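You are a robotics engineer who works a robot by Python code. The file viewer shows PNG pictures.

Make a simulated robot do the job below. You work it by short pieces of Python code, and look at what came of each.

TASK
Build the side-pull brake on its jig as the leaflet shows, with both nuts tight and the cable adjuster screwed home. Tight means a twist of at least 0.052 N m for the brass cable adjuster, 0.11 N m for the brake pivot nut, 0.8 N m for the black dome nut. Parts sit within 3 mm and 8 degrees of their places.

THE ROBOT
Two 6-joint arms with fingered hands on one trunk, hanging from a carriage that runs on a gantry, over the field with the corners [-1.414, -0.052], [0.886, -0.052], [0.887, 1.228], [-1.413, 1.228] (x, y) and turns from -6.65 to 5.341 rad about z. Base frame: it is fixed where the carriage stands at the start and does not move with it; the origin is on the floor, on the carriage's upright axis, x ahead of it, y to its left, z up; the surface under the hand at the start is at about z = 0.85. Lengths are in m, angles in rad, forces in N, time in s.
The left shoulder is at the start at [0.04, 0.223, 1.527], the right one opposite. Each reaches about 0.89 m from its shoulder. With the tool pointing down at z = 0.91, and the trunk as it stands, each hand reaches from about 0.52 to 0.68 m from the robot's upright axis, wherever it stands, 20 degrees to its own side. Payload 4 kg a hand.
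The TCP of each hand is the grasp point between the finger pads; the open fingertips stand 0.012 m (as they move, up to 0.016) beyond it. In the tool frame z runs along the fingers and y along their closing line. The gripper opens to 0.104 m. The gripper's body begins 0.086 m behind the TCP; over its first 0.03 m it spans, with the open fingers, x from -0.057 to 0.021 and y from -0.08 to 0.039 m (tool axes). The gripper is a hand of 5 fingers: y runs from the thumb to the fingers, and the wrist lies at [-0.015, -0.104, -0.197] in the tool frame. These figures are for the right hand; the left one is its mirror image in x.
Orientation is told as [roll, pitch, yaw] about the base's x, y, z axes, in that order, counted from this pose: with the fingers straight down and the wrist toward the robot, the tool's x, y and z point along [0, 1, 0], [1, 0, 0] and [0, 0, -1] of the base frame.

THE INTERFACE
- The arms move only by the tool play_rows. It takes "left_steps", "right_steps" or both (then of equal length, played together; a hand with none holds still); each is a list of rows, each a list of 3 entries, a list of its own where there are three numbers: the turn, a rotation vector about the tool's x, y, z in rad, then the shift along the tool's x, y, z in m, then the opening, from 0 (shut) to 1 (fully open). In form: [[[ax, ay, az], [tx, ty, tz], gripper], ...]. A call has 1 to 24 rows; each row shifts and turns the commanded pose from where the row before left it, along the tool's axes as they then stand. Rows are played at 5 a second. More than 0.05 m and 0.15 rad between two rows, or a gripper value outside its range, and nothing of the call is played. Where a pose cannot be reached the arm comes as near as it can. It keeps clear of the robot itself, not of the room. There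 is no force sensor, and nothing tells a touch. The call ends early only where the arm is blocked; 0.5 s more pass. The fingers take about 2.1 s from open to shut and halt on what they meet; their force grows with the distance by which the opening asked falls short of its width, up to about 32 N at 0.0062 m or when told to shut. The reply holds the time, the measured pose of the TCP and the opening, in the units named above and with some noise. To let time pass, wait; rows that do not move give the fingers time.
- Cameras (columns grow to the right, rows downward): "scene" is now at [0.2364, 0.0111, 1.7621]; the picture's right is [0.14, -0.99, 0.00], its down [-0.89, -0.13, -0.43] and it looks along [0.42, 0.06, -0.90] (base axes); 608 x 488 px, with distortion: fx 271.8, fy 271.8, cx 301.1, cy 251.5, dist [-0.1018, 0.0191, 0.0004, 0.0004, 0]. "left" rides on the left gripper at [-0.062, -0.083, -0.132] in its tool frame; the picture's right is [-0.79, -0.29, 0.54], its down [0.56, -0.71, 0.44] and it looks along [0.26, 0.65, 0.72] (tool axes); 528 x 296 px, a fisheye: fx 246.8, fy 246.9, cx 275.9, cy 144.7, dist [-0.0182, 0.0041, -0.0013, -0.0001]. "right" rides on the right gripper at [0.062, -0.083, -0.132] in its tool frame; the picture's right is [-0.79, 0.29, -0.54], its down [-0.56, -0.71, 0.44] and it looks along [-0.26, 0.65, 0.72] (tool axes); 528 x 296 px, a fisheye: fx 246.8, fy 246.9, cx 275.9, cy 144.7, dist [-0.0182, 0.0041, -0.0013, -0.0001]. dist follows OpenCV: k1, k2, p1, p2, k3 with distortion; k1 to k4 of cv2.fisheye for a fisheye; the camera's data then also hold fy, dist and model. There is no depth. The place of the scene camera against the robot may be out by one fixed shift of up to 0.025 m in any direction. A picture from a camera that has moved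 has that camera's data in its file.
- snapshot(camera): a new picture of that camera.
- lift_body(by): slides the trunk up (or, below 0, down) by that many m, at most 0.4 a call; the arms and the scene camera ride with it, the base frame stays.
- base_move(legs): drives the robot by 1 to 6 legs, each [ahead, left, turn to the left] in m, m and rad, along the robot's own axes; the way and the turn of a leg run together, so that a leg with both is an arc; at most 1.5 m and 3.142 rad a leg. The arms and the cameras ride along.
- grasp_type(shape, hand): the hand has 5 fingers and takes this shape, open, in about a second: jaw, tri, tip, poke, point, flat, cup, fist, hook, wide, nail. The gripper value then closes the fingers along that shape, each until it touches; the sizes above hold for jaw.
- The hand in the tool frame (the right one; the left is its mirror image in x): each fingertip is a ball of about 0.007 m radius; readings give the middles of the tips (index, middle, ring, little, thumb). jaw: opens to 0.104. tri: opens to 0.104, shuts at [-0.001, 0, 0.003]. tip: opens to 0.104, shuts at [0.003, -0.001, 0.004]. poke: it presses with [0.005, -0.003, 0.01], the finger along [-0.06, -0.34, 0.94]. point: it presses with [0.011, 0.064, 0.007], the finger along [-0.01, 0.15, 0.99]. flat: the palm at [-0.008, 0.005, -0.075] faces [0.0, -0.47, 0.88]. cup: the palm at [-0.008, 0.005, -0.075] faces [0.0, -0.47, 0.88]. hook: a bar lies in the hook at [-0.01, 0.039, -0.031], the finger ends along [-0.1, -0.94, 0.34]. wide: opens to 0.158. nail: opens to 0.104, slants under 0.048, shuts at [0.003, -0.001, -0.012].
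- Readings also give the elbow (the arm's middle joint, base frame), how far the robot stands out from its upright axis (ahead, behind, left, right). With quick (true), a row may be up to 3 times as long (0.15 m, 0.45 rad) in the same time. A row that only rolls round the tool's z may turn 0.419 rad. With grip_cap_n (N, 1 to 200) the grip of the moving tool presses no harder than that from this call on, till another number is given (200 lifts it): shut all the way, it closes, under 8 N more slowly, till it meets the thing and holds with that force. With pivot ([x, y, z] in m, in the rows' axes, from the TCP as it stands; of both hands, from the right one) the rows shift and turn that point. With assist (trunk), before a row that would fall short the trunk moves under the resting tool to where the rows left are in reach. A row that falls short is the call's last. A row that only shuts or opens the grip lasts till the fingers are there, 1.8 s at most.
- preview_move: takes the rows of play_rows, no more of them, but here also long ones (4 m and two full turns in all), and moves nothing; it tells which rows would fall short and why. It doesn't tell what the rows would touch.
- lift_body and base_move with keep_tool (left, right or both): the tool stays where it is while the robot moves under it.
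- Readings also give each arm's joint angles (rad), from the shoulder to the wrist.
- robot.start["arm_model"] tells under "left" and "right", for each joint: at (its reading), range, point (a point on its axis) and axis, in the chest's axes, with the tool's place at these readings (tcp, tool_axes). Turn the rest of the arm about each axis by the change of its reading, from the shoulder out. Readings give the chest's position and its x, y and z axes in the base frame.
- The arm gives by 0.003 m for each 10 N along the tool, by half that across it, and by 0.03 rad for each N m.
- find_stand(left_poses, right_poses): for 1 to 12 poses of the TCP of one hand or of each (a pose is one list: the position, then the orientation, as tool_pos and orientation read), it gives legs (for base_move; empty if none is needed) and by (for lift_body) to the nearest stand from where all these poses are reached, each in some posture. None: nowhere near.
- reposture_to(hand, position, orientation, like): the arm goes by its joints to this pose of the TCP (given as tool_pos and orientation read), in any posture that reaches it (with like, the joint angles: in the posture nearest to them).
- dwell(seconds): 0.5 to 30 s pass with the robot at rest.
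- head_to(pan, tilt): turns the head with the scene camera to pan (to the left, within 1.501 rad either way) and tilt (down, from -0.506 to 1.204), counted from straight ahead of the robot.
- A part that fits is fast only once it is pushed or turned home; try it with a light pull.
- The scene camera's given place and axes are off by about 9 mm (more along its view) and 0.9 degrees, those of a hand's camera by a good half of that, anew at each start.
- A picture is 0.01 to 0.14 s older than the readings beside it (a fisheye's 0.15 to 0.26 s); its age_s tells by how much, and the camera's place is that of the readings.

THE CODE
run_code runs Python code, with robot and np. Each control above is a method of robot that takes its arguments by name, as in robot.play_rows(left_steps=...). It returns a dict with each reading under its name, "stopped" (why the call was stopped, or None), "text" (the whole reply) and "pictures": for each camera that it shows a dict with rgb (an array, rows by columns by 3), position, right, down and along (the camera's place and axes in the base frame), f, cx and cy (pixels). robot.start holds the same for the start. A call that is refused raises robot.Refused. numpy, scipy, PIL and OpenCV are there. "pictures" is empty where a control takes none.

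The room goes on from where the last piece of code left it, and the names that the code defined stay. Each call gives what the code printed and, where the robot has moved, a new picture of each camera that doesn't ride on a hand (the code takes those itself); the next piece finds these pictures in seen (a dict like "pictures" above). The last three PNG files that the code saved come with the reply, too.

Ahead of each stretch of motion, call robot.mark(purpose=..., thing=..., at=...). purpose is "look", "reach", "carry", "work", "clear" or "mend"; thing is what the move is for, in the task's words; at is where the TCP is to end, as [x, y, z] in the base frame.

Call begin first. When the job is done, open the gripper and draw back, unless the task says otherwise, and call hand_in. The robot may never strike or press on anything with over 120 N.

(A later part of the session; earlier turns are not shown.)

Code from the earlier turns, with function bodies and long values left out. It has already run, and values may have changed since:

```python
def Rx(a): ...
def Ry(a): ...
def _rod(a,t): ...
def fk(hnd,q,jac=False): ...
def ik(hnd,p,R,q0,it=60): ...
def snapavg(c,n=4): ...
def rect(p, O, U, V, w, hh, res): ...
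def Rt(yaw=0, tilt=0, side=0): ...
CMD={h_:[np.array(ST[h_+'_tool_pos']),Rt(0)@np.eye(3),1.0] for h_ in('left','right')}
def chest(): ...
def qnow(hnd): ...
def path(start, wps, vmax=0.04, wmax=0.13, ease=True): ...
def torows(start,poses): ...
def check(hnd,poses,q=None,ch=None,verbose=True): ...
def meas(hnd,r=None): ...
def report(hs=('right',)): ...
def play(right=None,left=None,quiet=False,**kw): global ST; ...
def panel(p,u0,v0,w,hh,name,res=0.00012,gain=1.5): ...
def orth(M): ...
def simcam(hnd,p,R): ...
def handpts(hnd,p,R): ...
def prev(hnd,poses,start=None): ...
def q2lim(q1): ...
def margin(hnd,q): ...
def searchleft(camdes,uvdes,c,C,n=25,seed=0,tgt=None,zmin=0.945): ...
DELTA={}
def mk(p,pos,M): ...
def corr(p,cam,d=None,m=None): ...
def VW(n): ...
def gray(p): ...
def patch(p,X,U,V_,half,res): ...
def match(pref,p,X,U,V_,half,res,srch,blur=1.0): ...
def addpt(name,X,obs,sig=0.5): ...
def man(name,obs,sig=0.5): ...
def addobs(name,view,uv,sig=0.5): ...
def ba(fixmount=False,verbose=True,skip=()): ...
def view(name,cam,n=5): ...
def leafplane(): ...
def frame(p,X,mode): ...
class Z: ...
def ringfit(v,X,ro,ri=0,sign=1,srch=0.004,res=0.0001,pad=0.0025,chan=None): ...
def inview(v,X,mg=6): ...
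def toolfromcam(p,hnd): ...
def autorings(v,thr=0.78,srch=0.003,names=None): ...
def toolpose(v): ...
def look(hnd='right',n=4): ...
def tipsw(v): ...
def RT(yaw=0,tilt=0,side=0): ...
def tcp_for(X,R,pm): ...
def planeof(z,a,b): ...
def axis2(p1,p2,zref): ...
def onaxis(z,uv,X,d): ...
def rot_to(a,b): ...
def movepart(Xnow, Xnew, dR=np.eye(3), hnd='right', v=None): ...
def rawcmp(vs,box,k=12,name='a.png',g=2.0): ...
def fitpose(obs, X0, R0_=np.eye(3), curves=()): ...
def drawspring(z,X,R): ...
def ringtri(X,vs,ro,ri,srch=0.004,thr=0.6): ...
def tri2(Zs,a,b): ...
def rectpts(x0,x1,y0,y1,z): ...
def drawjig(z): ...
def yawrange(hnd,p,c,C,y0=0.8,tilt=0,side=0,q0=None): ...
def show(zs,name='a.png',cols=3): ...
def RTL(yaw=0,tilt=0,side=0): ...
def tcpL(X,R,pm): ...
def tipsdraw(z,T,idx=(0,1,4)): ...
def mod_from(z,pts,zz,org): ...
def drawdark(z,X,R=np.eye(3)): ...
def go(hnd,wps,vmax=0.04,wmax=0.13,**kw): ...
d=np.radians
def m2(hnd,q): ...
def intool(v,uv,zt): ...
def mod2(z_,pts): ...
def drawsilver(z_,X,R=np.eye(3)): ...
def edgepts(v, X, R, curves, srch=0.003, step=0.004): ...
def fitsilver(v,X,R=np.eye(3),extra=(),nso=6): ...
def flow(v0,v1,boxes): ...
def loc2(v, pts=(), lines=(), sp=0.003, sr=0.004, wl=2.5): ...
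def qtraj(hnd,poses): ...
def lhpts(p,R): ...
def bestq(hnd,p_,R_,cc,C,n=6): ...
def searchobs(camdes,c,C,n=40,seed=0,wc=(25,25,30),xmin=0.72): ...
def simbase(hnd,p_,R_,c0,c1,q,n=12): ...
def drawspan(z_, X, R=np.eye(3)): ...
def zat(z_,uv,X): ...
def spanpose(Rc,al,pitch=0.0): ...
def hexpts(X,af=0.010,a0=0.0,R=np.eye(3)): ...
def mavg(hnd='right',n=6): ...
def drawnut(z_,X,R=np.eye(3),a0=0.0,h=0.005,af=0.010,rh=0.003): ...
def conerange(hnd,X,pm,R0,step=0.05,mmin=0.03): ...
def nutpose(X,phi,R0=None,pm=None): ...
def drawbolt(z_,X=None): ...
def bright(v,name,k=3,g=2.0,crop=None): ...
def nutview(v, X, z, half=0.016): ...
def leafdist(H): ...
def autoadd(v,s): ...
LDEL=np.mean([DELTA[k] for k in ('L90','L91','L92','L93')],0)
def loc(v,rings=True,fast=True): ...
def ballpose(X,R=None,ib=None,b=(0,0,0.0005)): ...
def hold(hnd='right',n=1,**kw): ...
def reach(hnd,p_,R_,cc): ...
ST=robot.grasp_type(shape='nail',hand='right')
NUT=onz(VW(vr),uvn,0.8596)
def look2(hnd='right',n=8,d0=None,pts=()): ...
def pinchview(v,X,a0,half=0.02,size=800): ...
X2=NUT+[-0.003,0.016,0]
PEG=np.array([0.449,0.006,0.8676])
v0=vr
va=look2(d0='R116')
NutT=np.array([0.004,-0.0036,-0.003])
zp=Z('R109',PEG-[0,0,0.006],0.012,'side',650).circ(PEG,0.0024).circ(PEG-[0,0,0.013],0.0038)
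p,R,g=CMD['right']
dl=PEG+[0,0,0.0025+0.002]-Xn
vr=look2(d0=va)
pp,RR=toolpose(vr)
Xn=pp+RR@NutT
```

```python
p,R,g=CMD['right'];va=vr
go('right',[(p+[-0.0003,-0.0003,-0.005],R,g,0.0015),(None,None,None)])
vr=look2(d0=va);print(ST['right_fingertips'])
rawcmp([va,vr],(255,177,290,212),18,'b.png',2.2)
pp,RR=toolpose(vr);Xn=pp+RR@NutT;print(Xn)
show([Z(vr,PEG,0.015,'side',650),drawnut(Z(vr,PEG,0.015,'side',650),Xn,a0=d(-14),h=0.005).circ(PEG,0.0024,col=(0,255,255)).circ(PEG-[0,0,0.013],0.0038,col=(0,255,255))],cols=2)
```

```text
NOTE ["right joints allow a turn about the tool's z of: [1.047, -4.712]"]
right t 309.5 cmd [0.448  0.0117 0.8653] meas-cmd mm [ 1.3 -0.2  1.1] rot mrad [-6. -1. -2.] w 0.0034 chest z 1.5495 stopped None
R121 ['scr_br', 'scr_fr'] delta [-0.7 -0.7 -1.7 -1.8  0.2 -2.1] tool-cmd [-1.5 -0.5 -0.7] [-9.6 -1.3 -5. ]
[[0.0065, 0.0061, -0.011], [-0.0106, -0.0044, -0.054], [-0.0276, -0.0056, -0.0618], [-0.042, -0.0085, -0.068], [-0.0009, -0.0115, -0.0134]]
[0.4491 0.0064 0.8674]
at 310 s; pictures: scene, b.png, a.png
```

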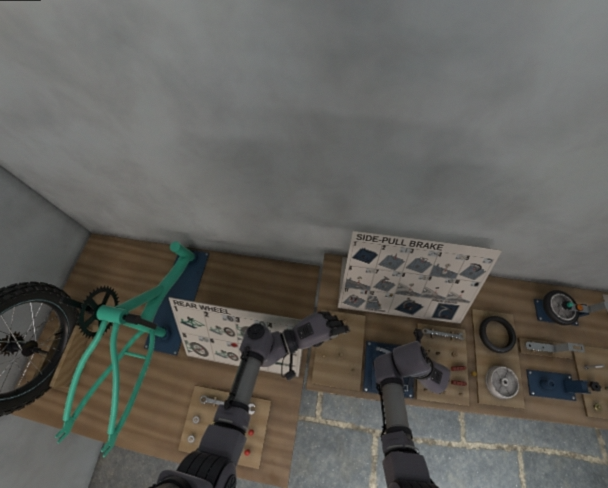

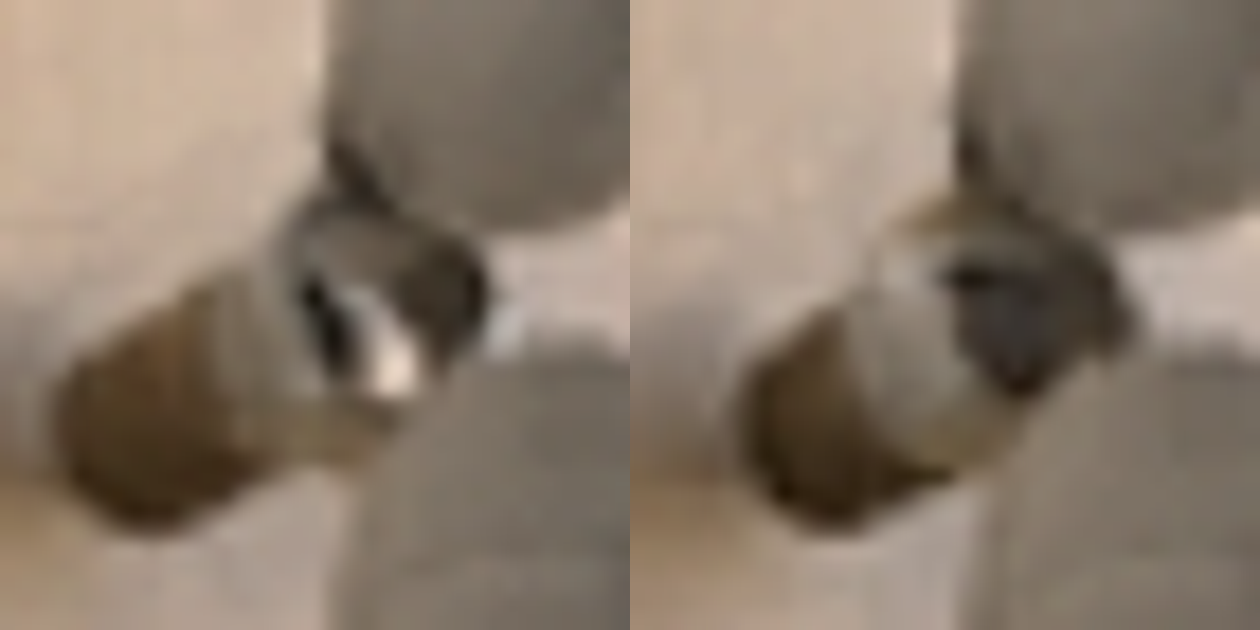

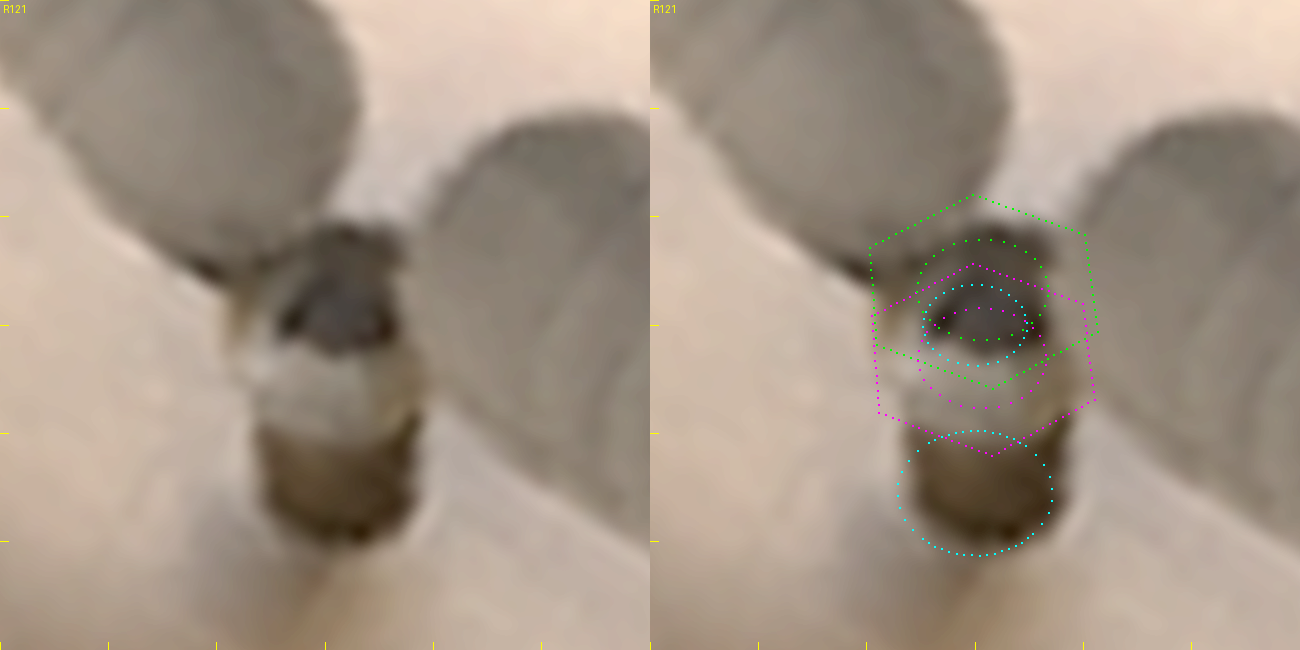

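```python
p,R,g=CMD['right'];va=vr
go('right',[(p+[0,0,-0.0012],R,g,0.0015),(None,None,0.17)])
go('right',[(p+[0,0,0.012],R,0.17,0.006),(None,None,None),(None,None,None)])
vr=look2(d0=va);vl=look('left',8)
zs=[Z(vr,PEG,0.015,'side',650),drawnut(Z(vr,PEG,0.015,'side',650),PEG+[0,0,-0.001],a0=d(-14),h=0.005).circ(PEG,0.0024,col=(0,255,255)).circ(PEG-[0,0,0.013],0.0038,col=(0,255,255)),Z(vl,PEG,0.03,'side',650)]
show(zs,cols=3)
```

```text
NOTE ["right joints allow a turn about the tool's z of: [1.047, -4.712]"]
right t 311.1 cmd [0.448  0.0117 0.8641] meas-cmd mm [ 1.6 -0.2 -0.4] rot mrad [-6. -1. -2.] w 0.0184 chest z 1.5494 stopped None
NOTE ["right joints allow a turn about the tool's z of: [1.047, -4.712]"]
right t 312.2 cmd [0.448  0.0117 0.8773] meas-cmd mm [ 1.6  0.1 -0.4] rot mrad [-6. -1. -2.] w 0.0184 chest z 1.5494 stopped None
R122 ['scr_br', 'scr_fr'] delta [-0.3 -0.1  0.5 -3.6  0.3 -1.8] tool-cmd [-2.4 -0.6 -2.2] [-8.6 -1.6 -1.1]
at 312 s; pictures: scene, a.png
```

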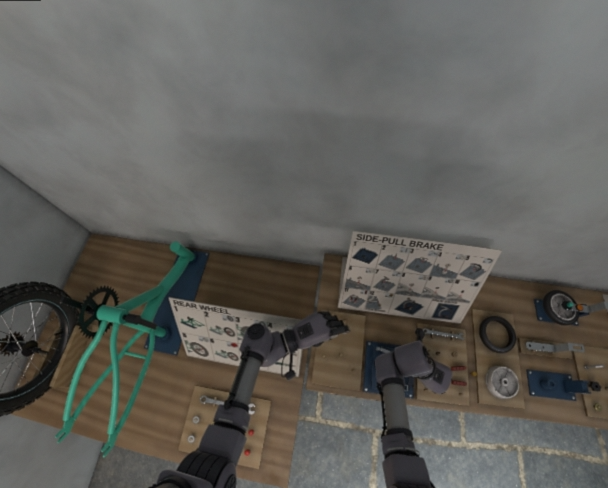

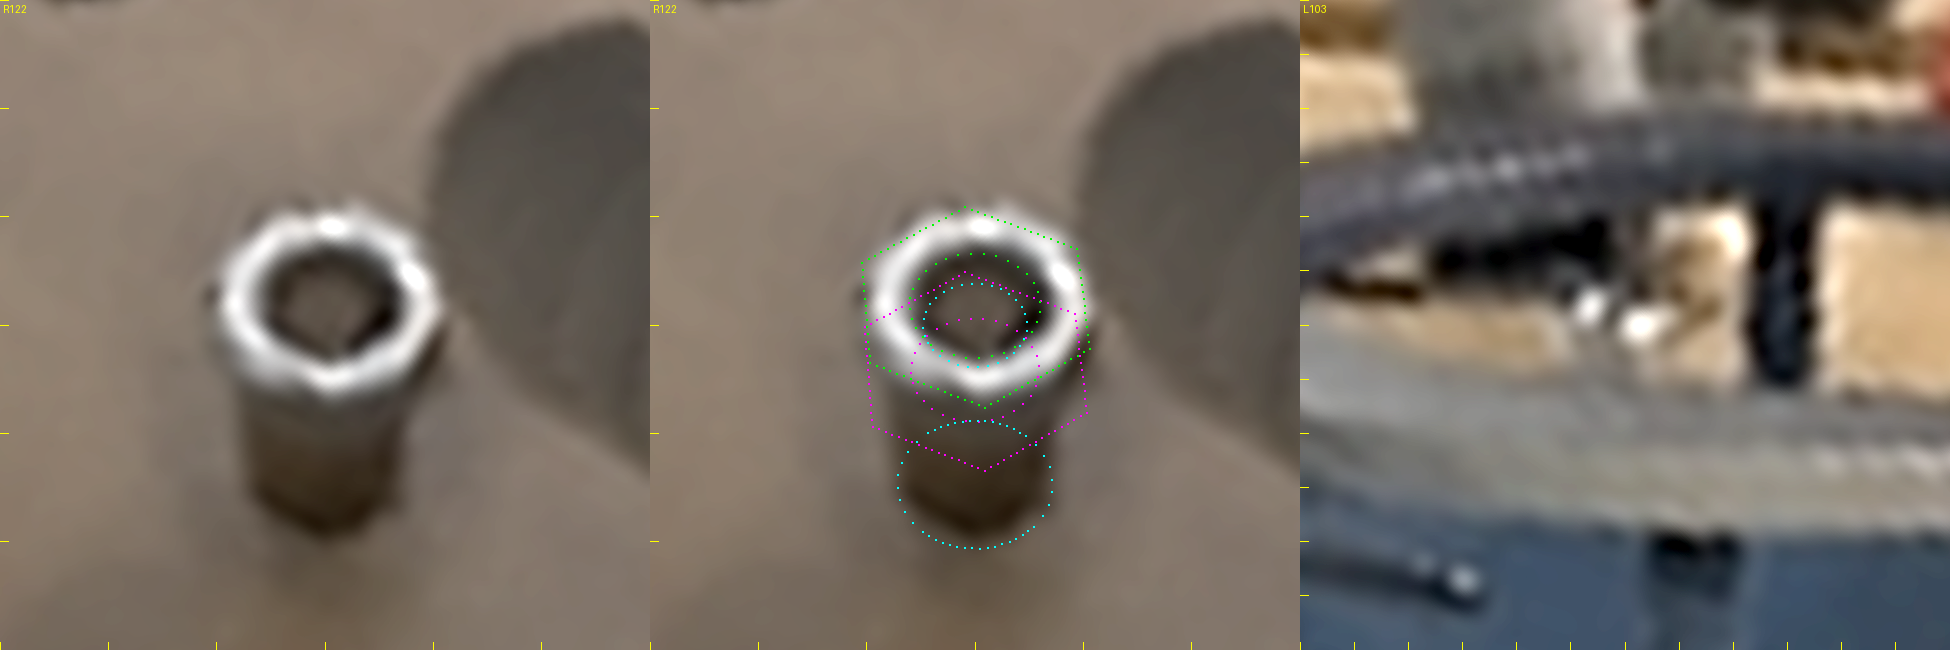

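```python
NP=np.array([0.449,0.006,0.8666])
robot.mark(purpose='reach',thing='brake pivot nut',at=[0.451,0.007,0.871])
p,R,g=CMD['right']
go('right',[(p+[-0.004,0,0.03],RT(d(-95),d(3)),0.17,0.02),([0.435,0.005,0.93],RT(d(-60),d(2.5)),0.3)])
ST=robot.grasp_type(shape='tri',hand='right');CMD['right'][2]=1.0
Rn=RT(d(16),d(2.3));PT=np.array([-0.0016,0.0,0.0042])
pg=NP-Rn@PT-np.array([0.001,0,0])
go('right',[(pg+[-0.003,0,0.04],RT(d(0),d(2.3)),0.24),(pg+[0,0,0.02],Rn,0.24,0.015),(pg+[0,0,0.006],Rn,0.24,0.008),(None,None,None),(None,None,None)])
vr=look2();vl=look('left',6);T=tipsw(vr);print(T[[0,1,4]],ST['right_fingertips'])
z1=Z(vr,NP+[0,0,0.0025],0.025,'top',800);z1.line(hexpts(NP+[0,0,0.0025],0.01,d(-14)))
for i in (0,1,4):z1.circ([T[i][0],T[i][1],NP[2]+0.0025],0.007,col=(255,0,0))
z2=Z(vr,NP,0.025,'side',800);tipsdraw(z2,T);drawnut(z2,NP,a0=d(-14))
show([z1,z2],cols=2)
```

```text
NOTE ["right joints allow a turn about the tool's z of: [1.92, -4.014]"]
right t 314.5 cmd [0.435 0.005 0.93 ] meas-cmd mm [ 2.8 -0.6 -0.4] rot mrad [-2. -5. -4.] w 0.0302 chest z 1.5494 stopped None
NOTE ["right joints allow a turn about the tool's z of: [3.316, -2.618]"]
right t 318.7 cmd [0.4495 0.0066 0.8768] meas-cmd mm [ 2.4 -0.3 -0.6] rot mrad [-3. -4. -5.] w 0.0255 chest z 1.5494 stopped None
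R123 ['scr_br', 'scr_fl', 'scr_fr'] delta [ 0.4 -0.  -0.4 -0.6 -1.6 -1.5] tool-cmd [ 2.2 -0.5 -1.2] [-0.4 -4.  -6.5]
[[ 0.4638 -0.0113  0.8729]
 [ 0.4472 -0.0149  0.8721]
 [ 0.4465  0.0253  0.8719]] [[0.0069, 0.0199, 0.0036], [-0.01, 0.0188, 0.0043], [-0.0254, -0.0068, -0.056], [-0.0425, -0.01, -0.0621], [0.0003, -0.02, 0.0028]]
at 319 s; pictures: scene, a.png
```

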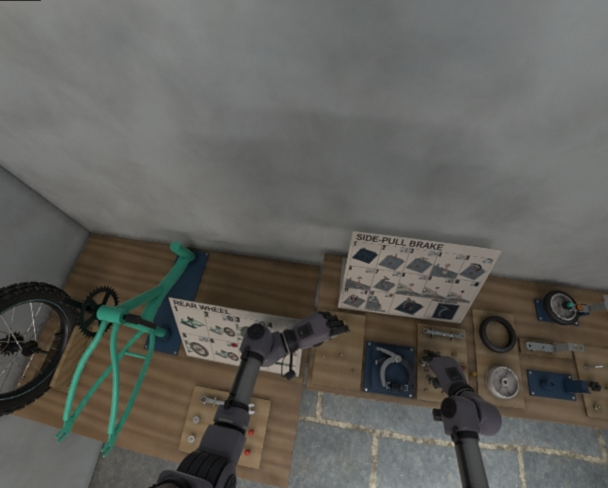

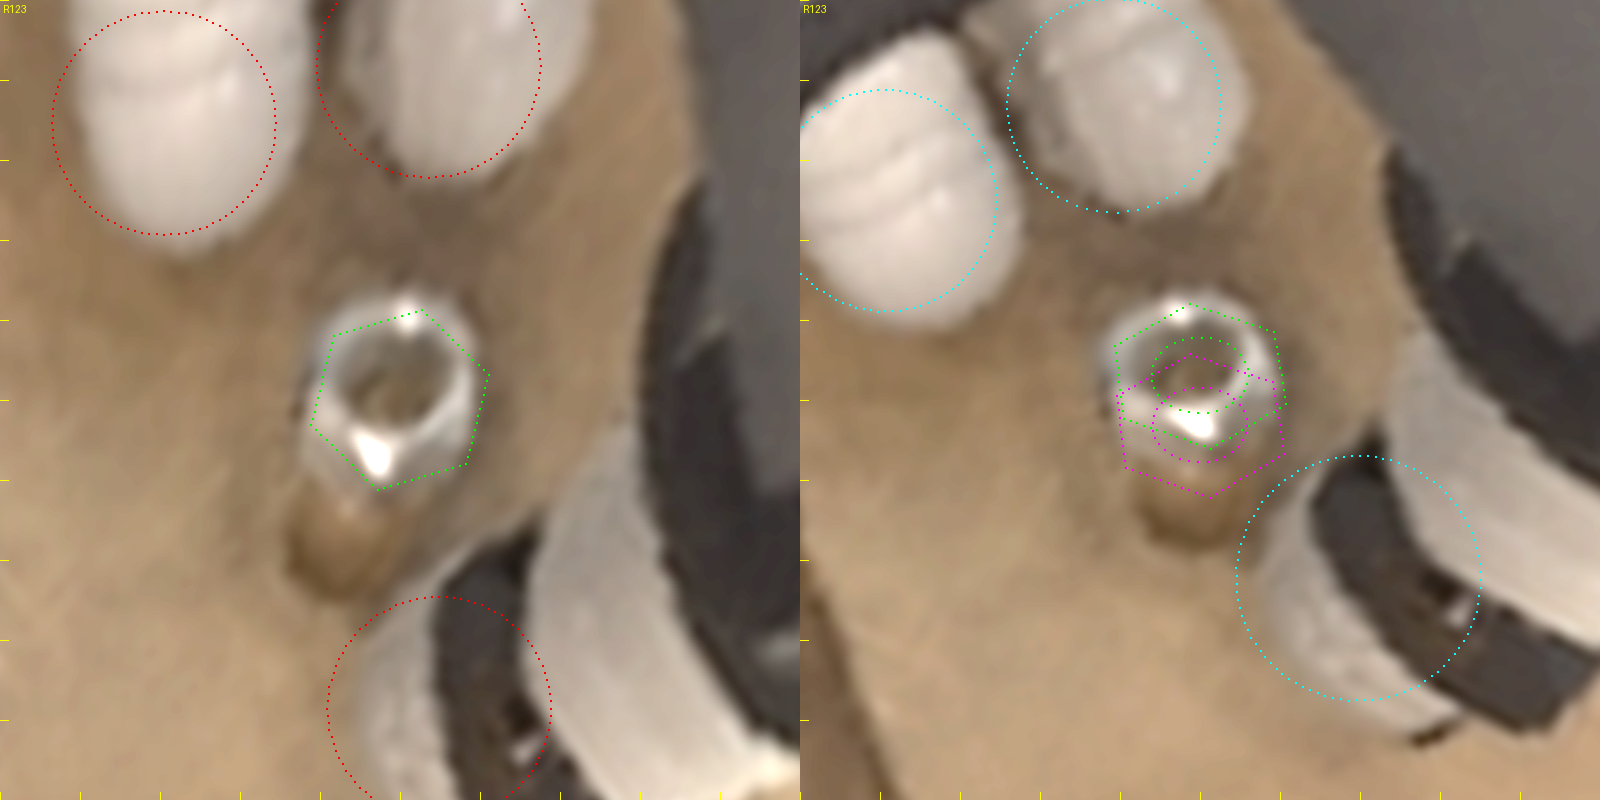

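```python
p,R,g=CMD['right'];va=vr
go('right',[(p+[0.0003,0,-0.005],R,g,0.005),(None,None,None)])
go('right',[(None,None,0.0),(None,None,0.0),(None,None,0.0)],grip_cap_n=6)
vr=look2(d0=va);vl=look('left',8);T=tipsw(vr);print(T[[0,1,4]],ST['right_fingertips'])
z2=Z(vr,NP,0.02,'side',650);tipsdraw(z2,T);drawnut(z2,NP,a0=d(-14))
z3=Z(vl,NP,0.03,'side',650);tipsdraw(z3,T);drawnut(z3,NP,a0=d(-14))
show([Z(vr,NP,0.02,'side',650),z2,z3],cols=3)
```

```text
NOTE ["right joints allow a turn about the tool's z of: [3.316, -2.618]"]
right t 319.6 cmd [0.4498 0.0066 0.8718] meas-cmd mm [ 2.7 -1.3 -0.8] rot mrad [-3. -4. -5.] w 0.0255 chest z 1.5495 stopped None
NOTE ["right joints allow a turn about the tool's z of: [3.316, -2.618]"]
right t 321.5 cmd [0.4498 0.0066 0.8718] meas-cmd mm [ 1.8 -0.2 -2.7] rot mrad [-3. -4. -5.] w 0.0028 chest z 1.5494 stopped None
R124 ['scr_br', 'scr_fl', 'scr_fr'] delta [ 1.3 -0.7 -0.1 -1.1 -0.6 -0.9] tool-cmd [ 2.3 -0.5 -2.7] [-1.6 -4.2 -7.7]
[[ 0.4597  0.0017  0.8648]
 [ 0.4448 -0.0024  0.8662]
 [ 0.4496  0.0145  0.8666]] [[0.0061, 0.0061, 0.0046], [-0.0093, 0.0061, 0.0032], [-0.025, -0.0064, -0.0589], [-0.0419, -0.0105, -0.0655], [-0.0001, -0.0088, 0.0021]]
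at 321 s; pictures: scene, a.png
```

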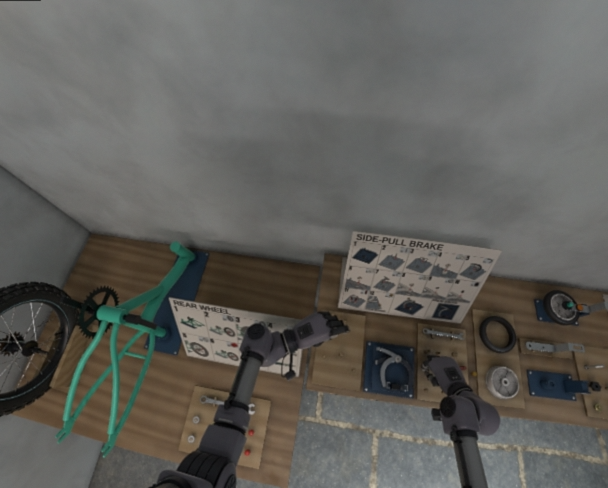

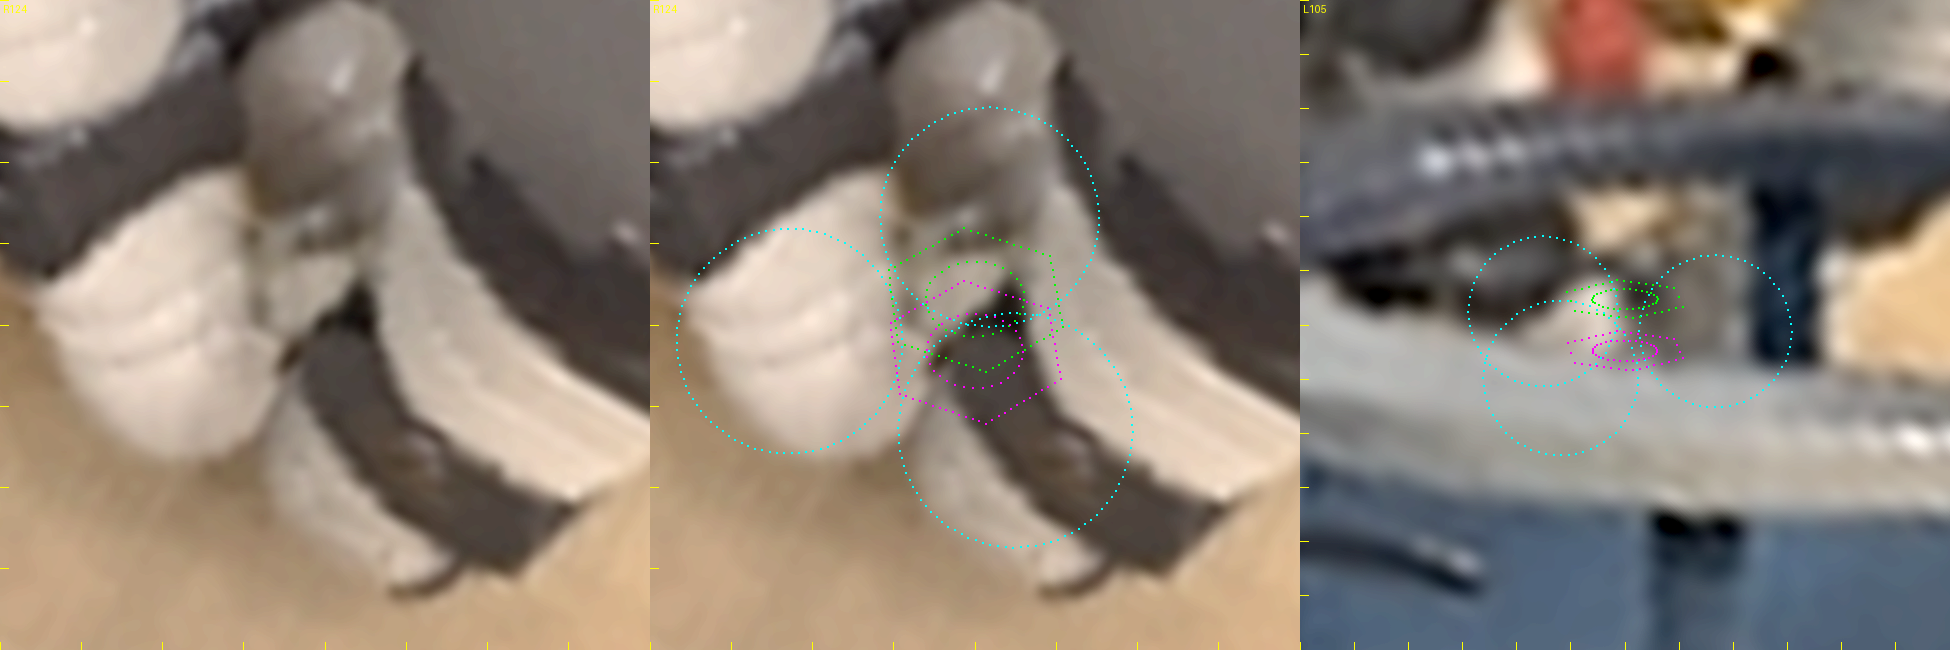

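```python
view('R124b','right',16);DELTA['R124b']=DELTA[vr].copy();view('L105b','left',16);DELTA['L105b']=LDEL.copy()
rawcmp(['R124b'],(255,170,315,225),24,'b.png',2.0)
show([Z('L105b',NP+[0,0,0.008],0.03,'side',800),Z('L104',NP+[0,0,0.008],0.03,'side',800)],cols=2)
bright(vr,'c.png',3,1.6)
```

```text
at 321 s; pictures: b.png, a.png, c.png
```

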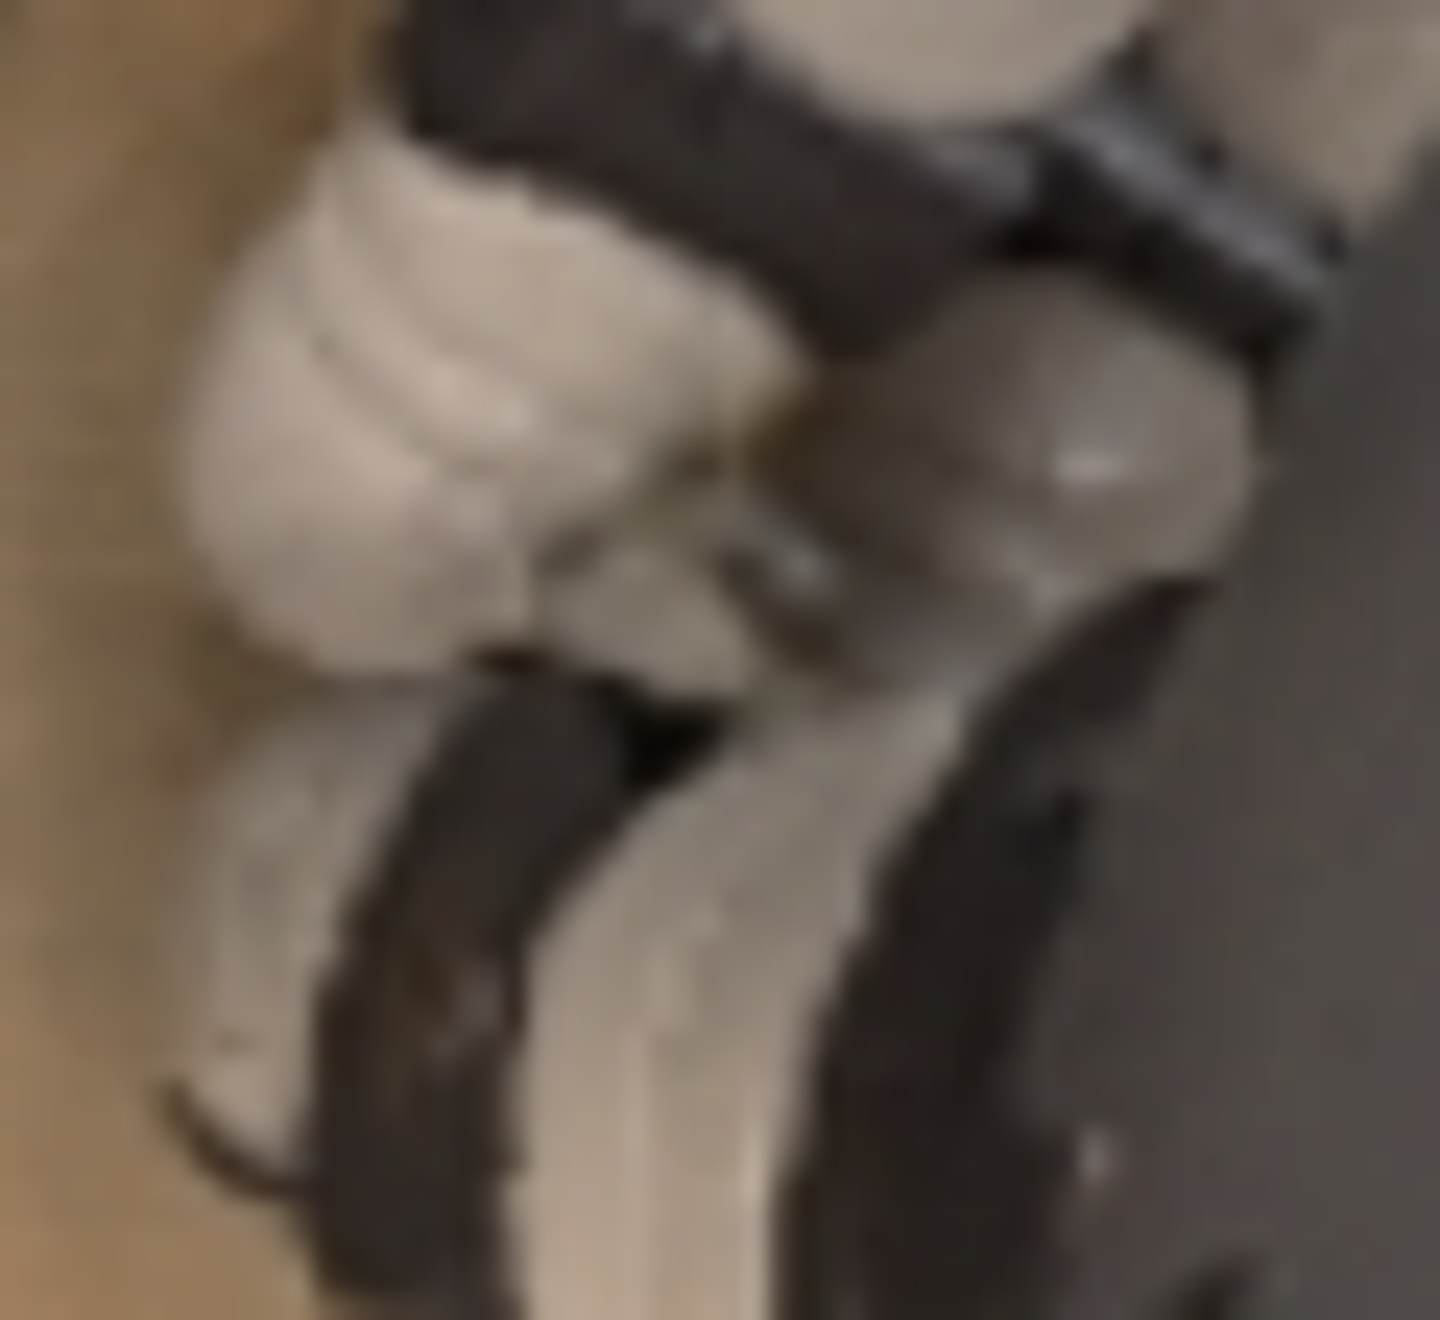

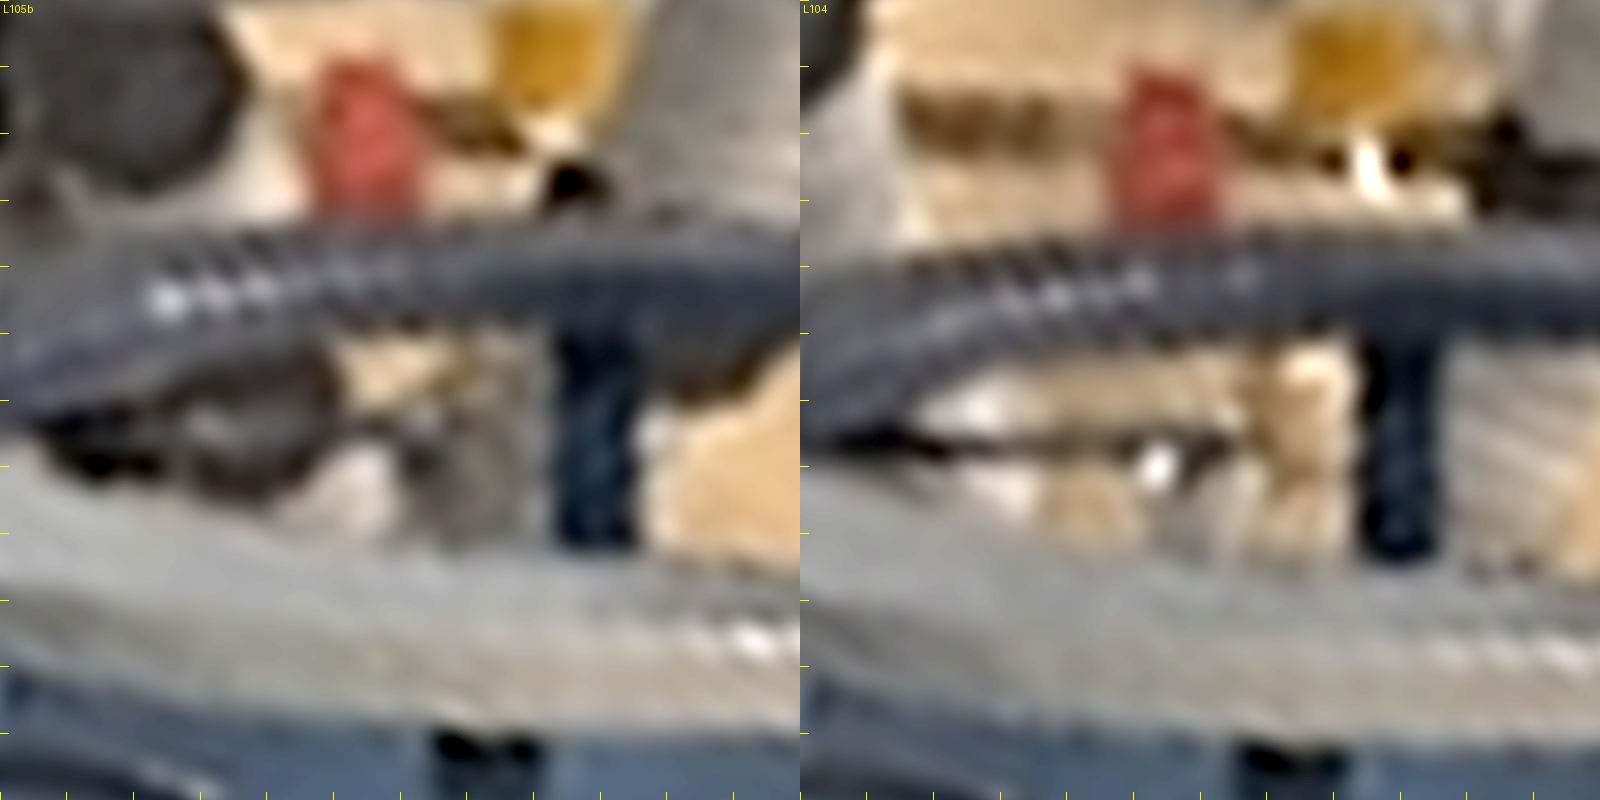

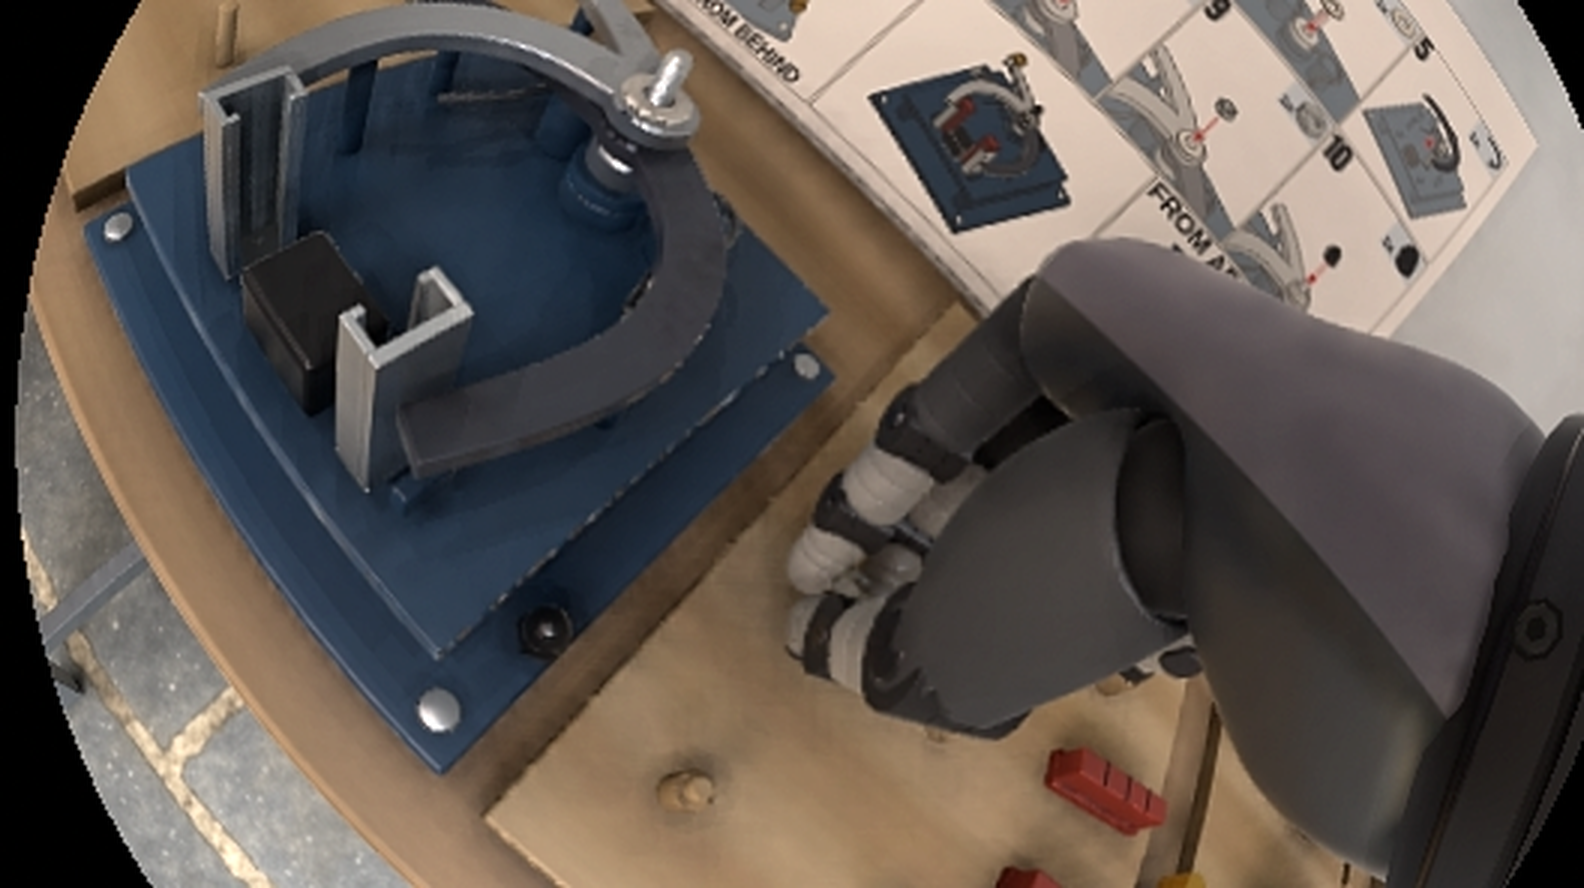

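```python
va=vr
go('right',[(None,None,0.06),(None,None,0.10),(None,None,0.14),(None,None,0.2),(None,None,0.2)])
vr=look2(d0=va);vl=look('left',8);T=tipsw(vr);print(T[[0,1,4]],ST['right_fingertips'])
z2=Z(vr,NP,0.02,'side',650);tipsdraw(z2,T);drawnut(z2,NP,a0=d(-14))
z3=Z(vl,NP,0.03,'side',650);tipsdraw(z3,T);drawnut(z3,NP,a0=d(-14))
show([Z(vr,NP,0.02,'side',650),z2,z3],cols=3)
```

```text
NOTE ["right joints allow a turn about the tool's z of: [3.316, -2.618]"]
right t 324.2 cmd [0.4498 0.0066 0.8718] meas-cmd mm [ 2.5 -1.  -0.1] rot mrad [ 1. -3. -5.] w 0.0201 chest z 1.5495 stopped None
R125 ['scr_br', 'scr_fl', 'scr_fr'] delta [ 1.5 -1.4 -0.9 -0.5 -1.6 -0.6] tool-cmd [ 1.6 -0.8 -1.3] [ 2.2 -4.7 -6.8]
[[ 0.4624 -0.0089  0.8671]
 [ 0.4462 -0.0141  0.8667]
 [ 0.4463  0.0255  0.8663]] [[0.0065, 0.017, 0.0041], [-0.0105, 0.0175, 0.0045], [-0.0264, -0.0068, -0.0562], [-0.0424, -0.0104, -0.0623], [0.0004, -0.0205, 0.0033]]
at 324 s; pictures: scene, a.png
```

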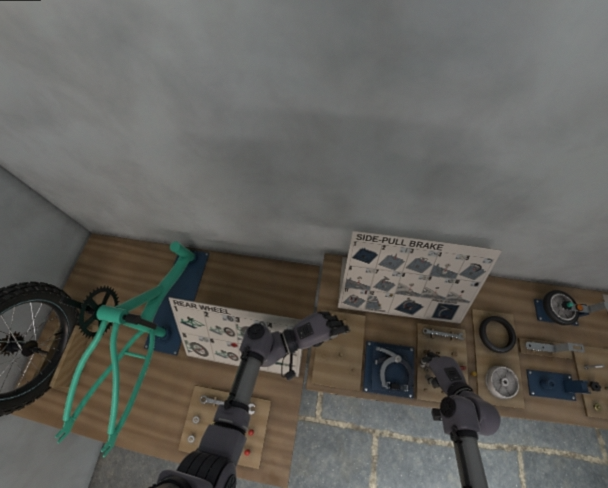

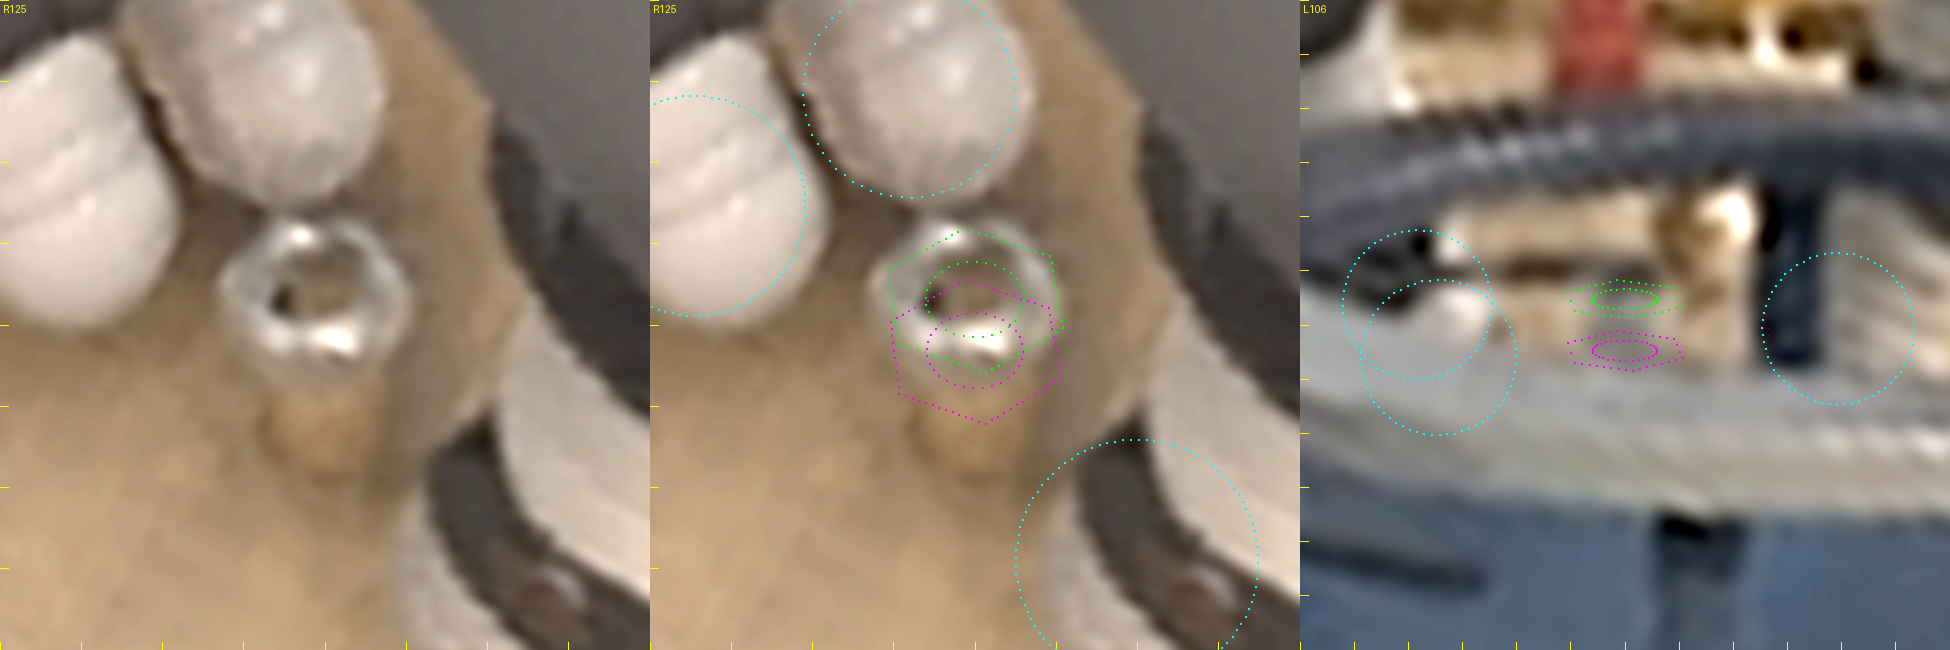

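```python
va=vr;p,R,g=CMD['right']
go('right',[(p+[0.0003,-0.0003,0.0034],R,g,0.004),(None,None,None)])
go('right',[(None,None,0.05),(None,None,0.05),(None,None,0.05)],grip_cap_n=5)
vr=look2(d0=va);vl=look('left',8);T=tipsw(vr);print(T[[0,1,4]],ST['right_fingertips'])
z2=Z(vr,NP,0.02,'side',650);tipsdraw(z2,T);drawnut(z2,NP,a0=d(5))
z3=Z(vl,NP,0.03,'side',650);tipsdraw(z3,T);drawnut(z3,NP,a0=d(5))
show([Z(vr,NP,0.02,'side',650),z2,z3],cols=3)
```

```text
NOTE ["right joints allow a turn about the tool's z of: [3.316, -2.618]"]
right t 324.8 cmd [0.4501 0.0063 0.8752] meas-cmd mm [ 2.2 -0.5 -2.1] rot mrad [ 1. -3. -5.] w 0.0202 chest z 1.5494 stopped None
NOTE ["right joints allow a turn about the tool's z of: [3.316, -2.618]"]
right t 326.3 cmd [0.4501 0.0063 0.8752] meas-cmd mm [ 2.2 -0.1 -2.1] rot mrad [ 1. -3. -5.] w 0.0086 chest z 1.5494 stopped None
R126 ['scr_br', 'scr_fl', 'scr_fr'] delta [ 2.1 -2.  -0.6  0.6 -1.2 -1.1] tool-cmd [ 1.4 -0.2 -1.7] [ 0.4 -5.2 -7.5]
[[ 0.4607 -0.0014  0.8712]
 [ 0.4448 -0.0048  0.8699]
 [ 0.4489  0.0165  0.8708]] [[0.0068, 0.0096, 0.0027], [-0.0095, 0.0085, 0.0039], [-0.026, -0.0066, -0.0595], [-0.0417, -0.0086, -0.0657], [0.0003, -0.0108, 0.0022]]
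at 326 s; pictures: scene, a.png
```

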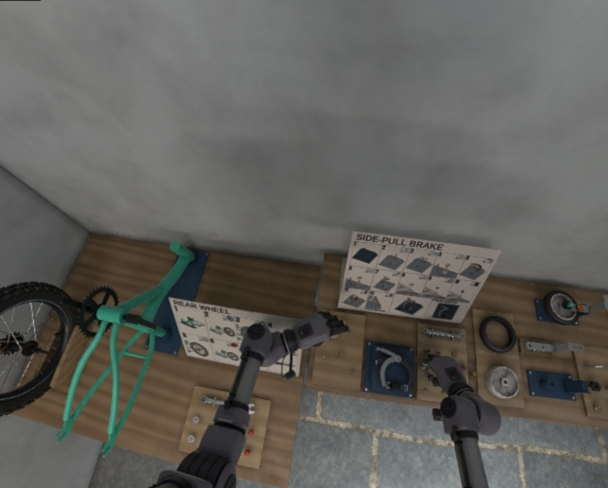

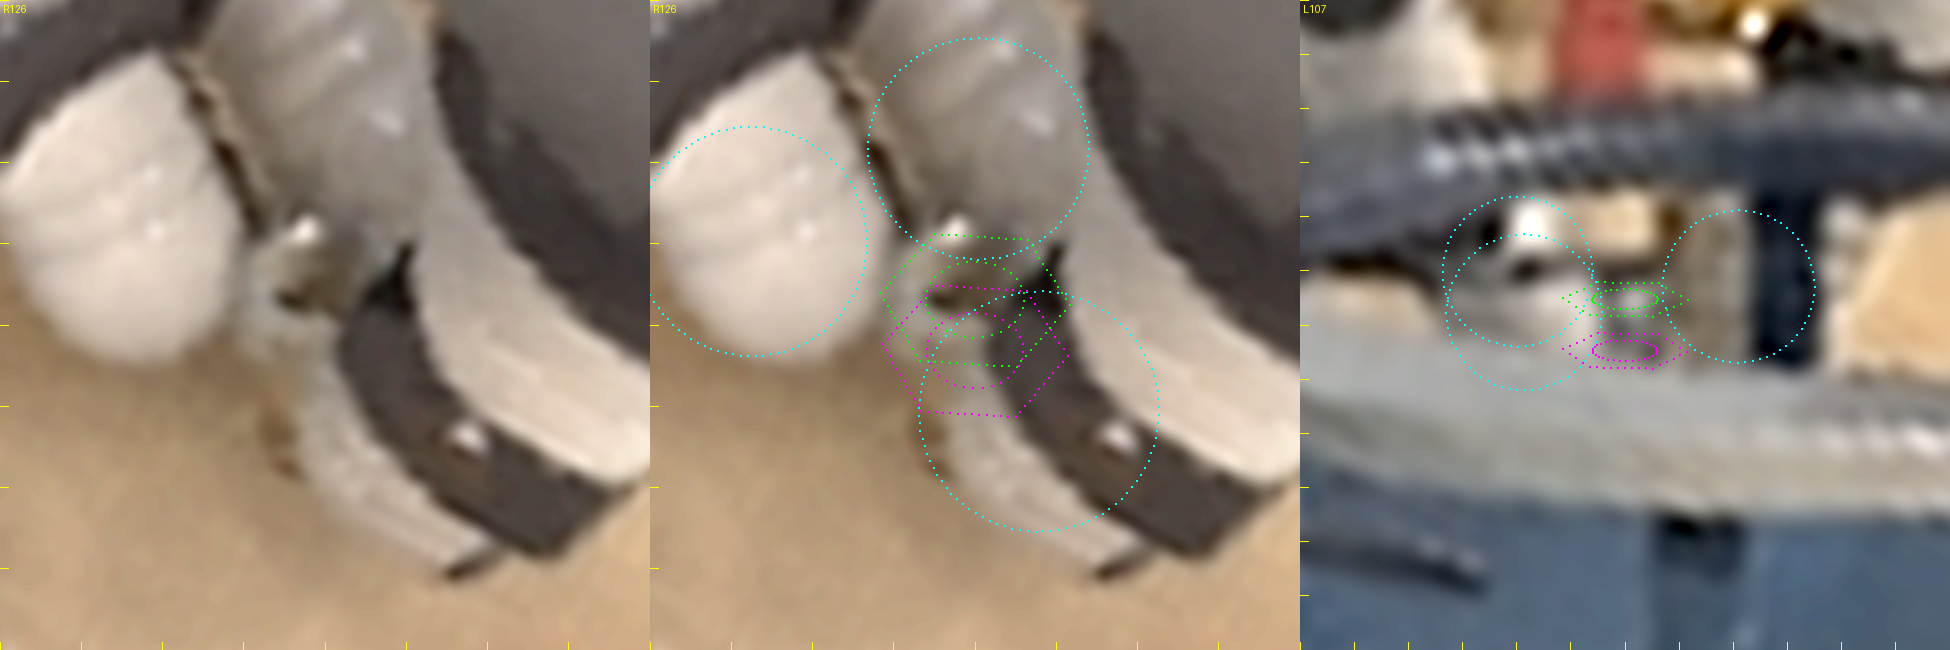

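```python
va=vr;p,R,g=CMD['right']
robot.mark(purpose='carry',thing='brake pivot nut',at=[0.555,-0.012,0.931])
go('right',[(p+[0,0,0.003],R,g,0.0015),(None,None,None),(None,None,None)])
vr=look2(d0=va);vl=look('left',8);T=tipsw(vr);print(T[[0,1,4]],ST['right_fingertips'])
rawcmp([va,vr],(258,175,303,220),20,'b.png',2.0)
z3=Z(vl,NP,0.02,'side',650);tipsdraw(z3,T);drawnut(z3,NP+[0,0,0.003],a0=d(5))
show([Z(vr,NP,0.02,'side',650),Z(vl,NP,0.02,'side',650),z3],cols=3)
```

```text
NOTE ["right joints allow a turn about the tool's z of: [3.316, -2.618]"]
right t 327.6 cmd [0.4501 0.0063 0.8782] meas-cmd mm [ 2.2  0.1 -0.7] rot mrad [-2. -2. -2.] w 0.0094 chest z 1.5494 stopped None
R127 ['scr_br', 'scr_fl', 'scr_fr'] delta [ 2.5 -2.  -1.1  0.1 -0.8 -1.1] tool-cmd [ 1.7 -0.4 -1.8] [ 1.  -5.5 -6.1]
[[ 0.4609 -0.0016  0.8741]
 [ 0.445  -0.005   0.8728]
 [ 0.4491  0.0163  0.8737]] [[0.0068, 0.0096, 0.0027], [-0.0095, 0.0085, 0.0039], [-0.0266, -0.0067, -0.0617], [-0.0418, -0.01, -0.0669], [0.0003, -0.0108, 0.0022]]
at 328 s; pictures: scene, b.png, a.png
```

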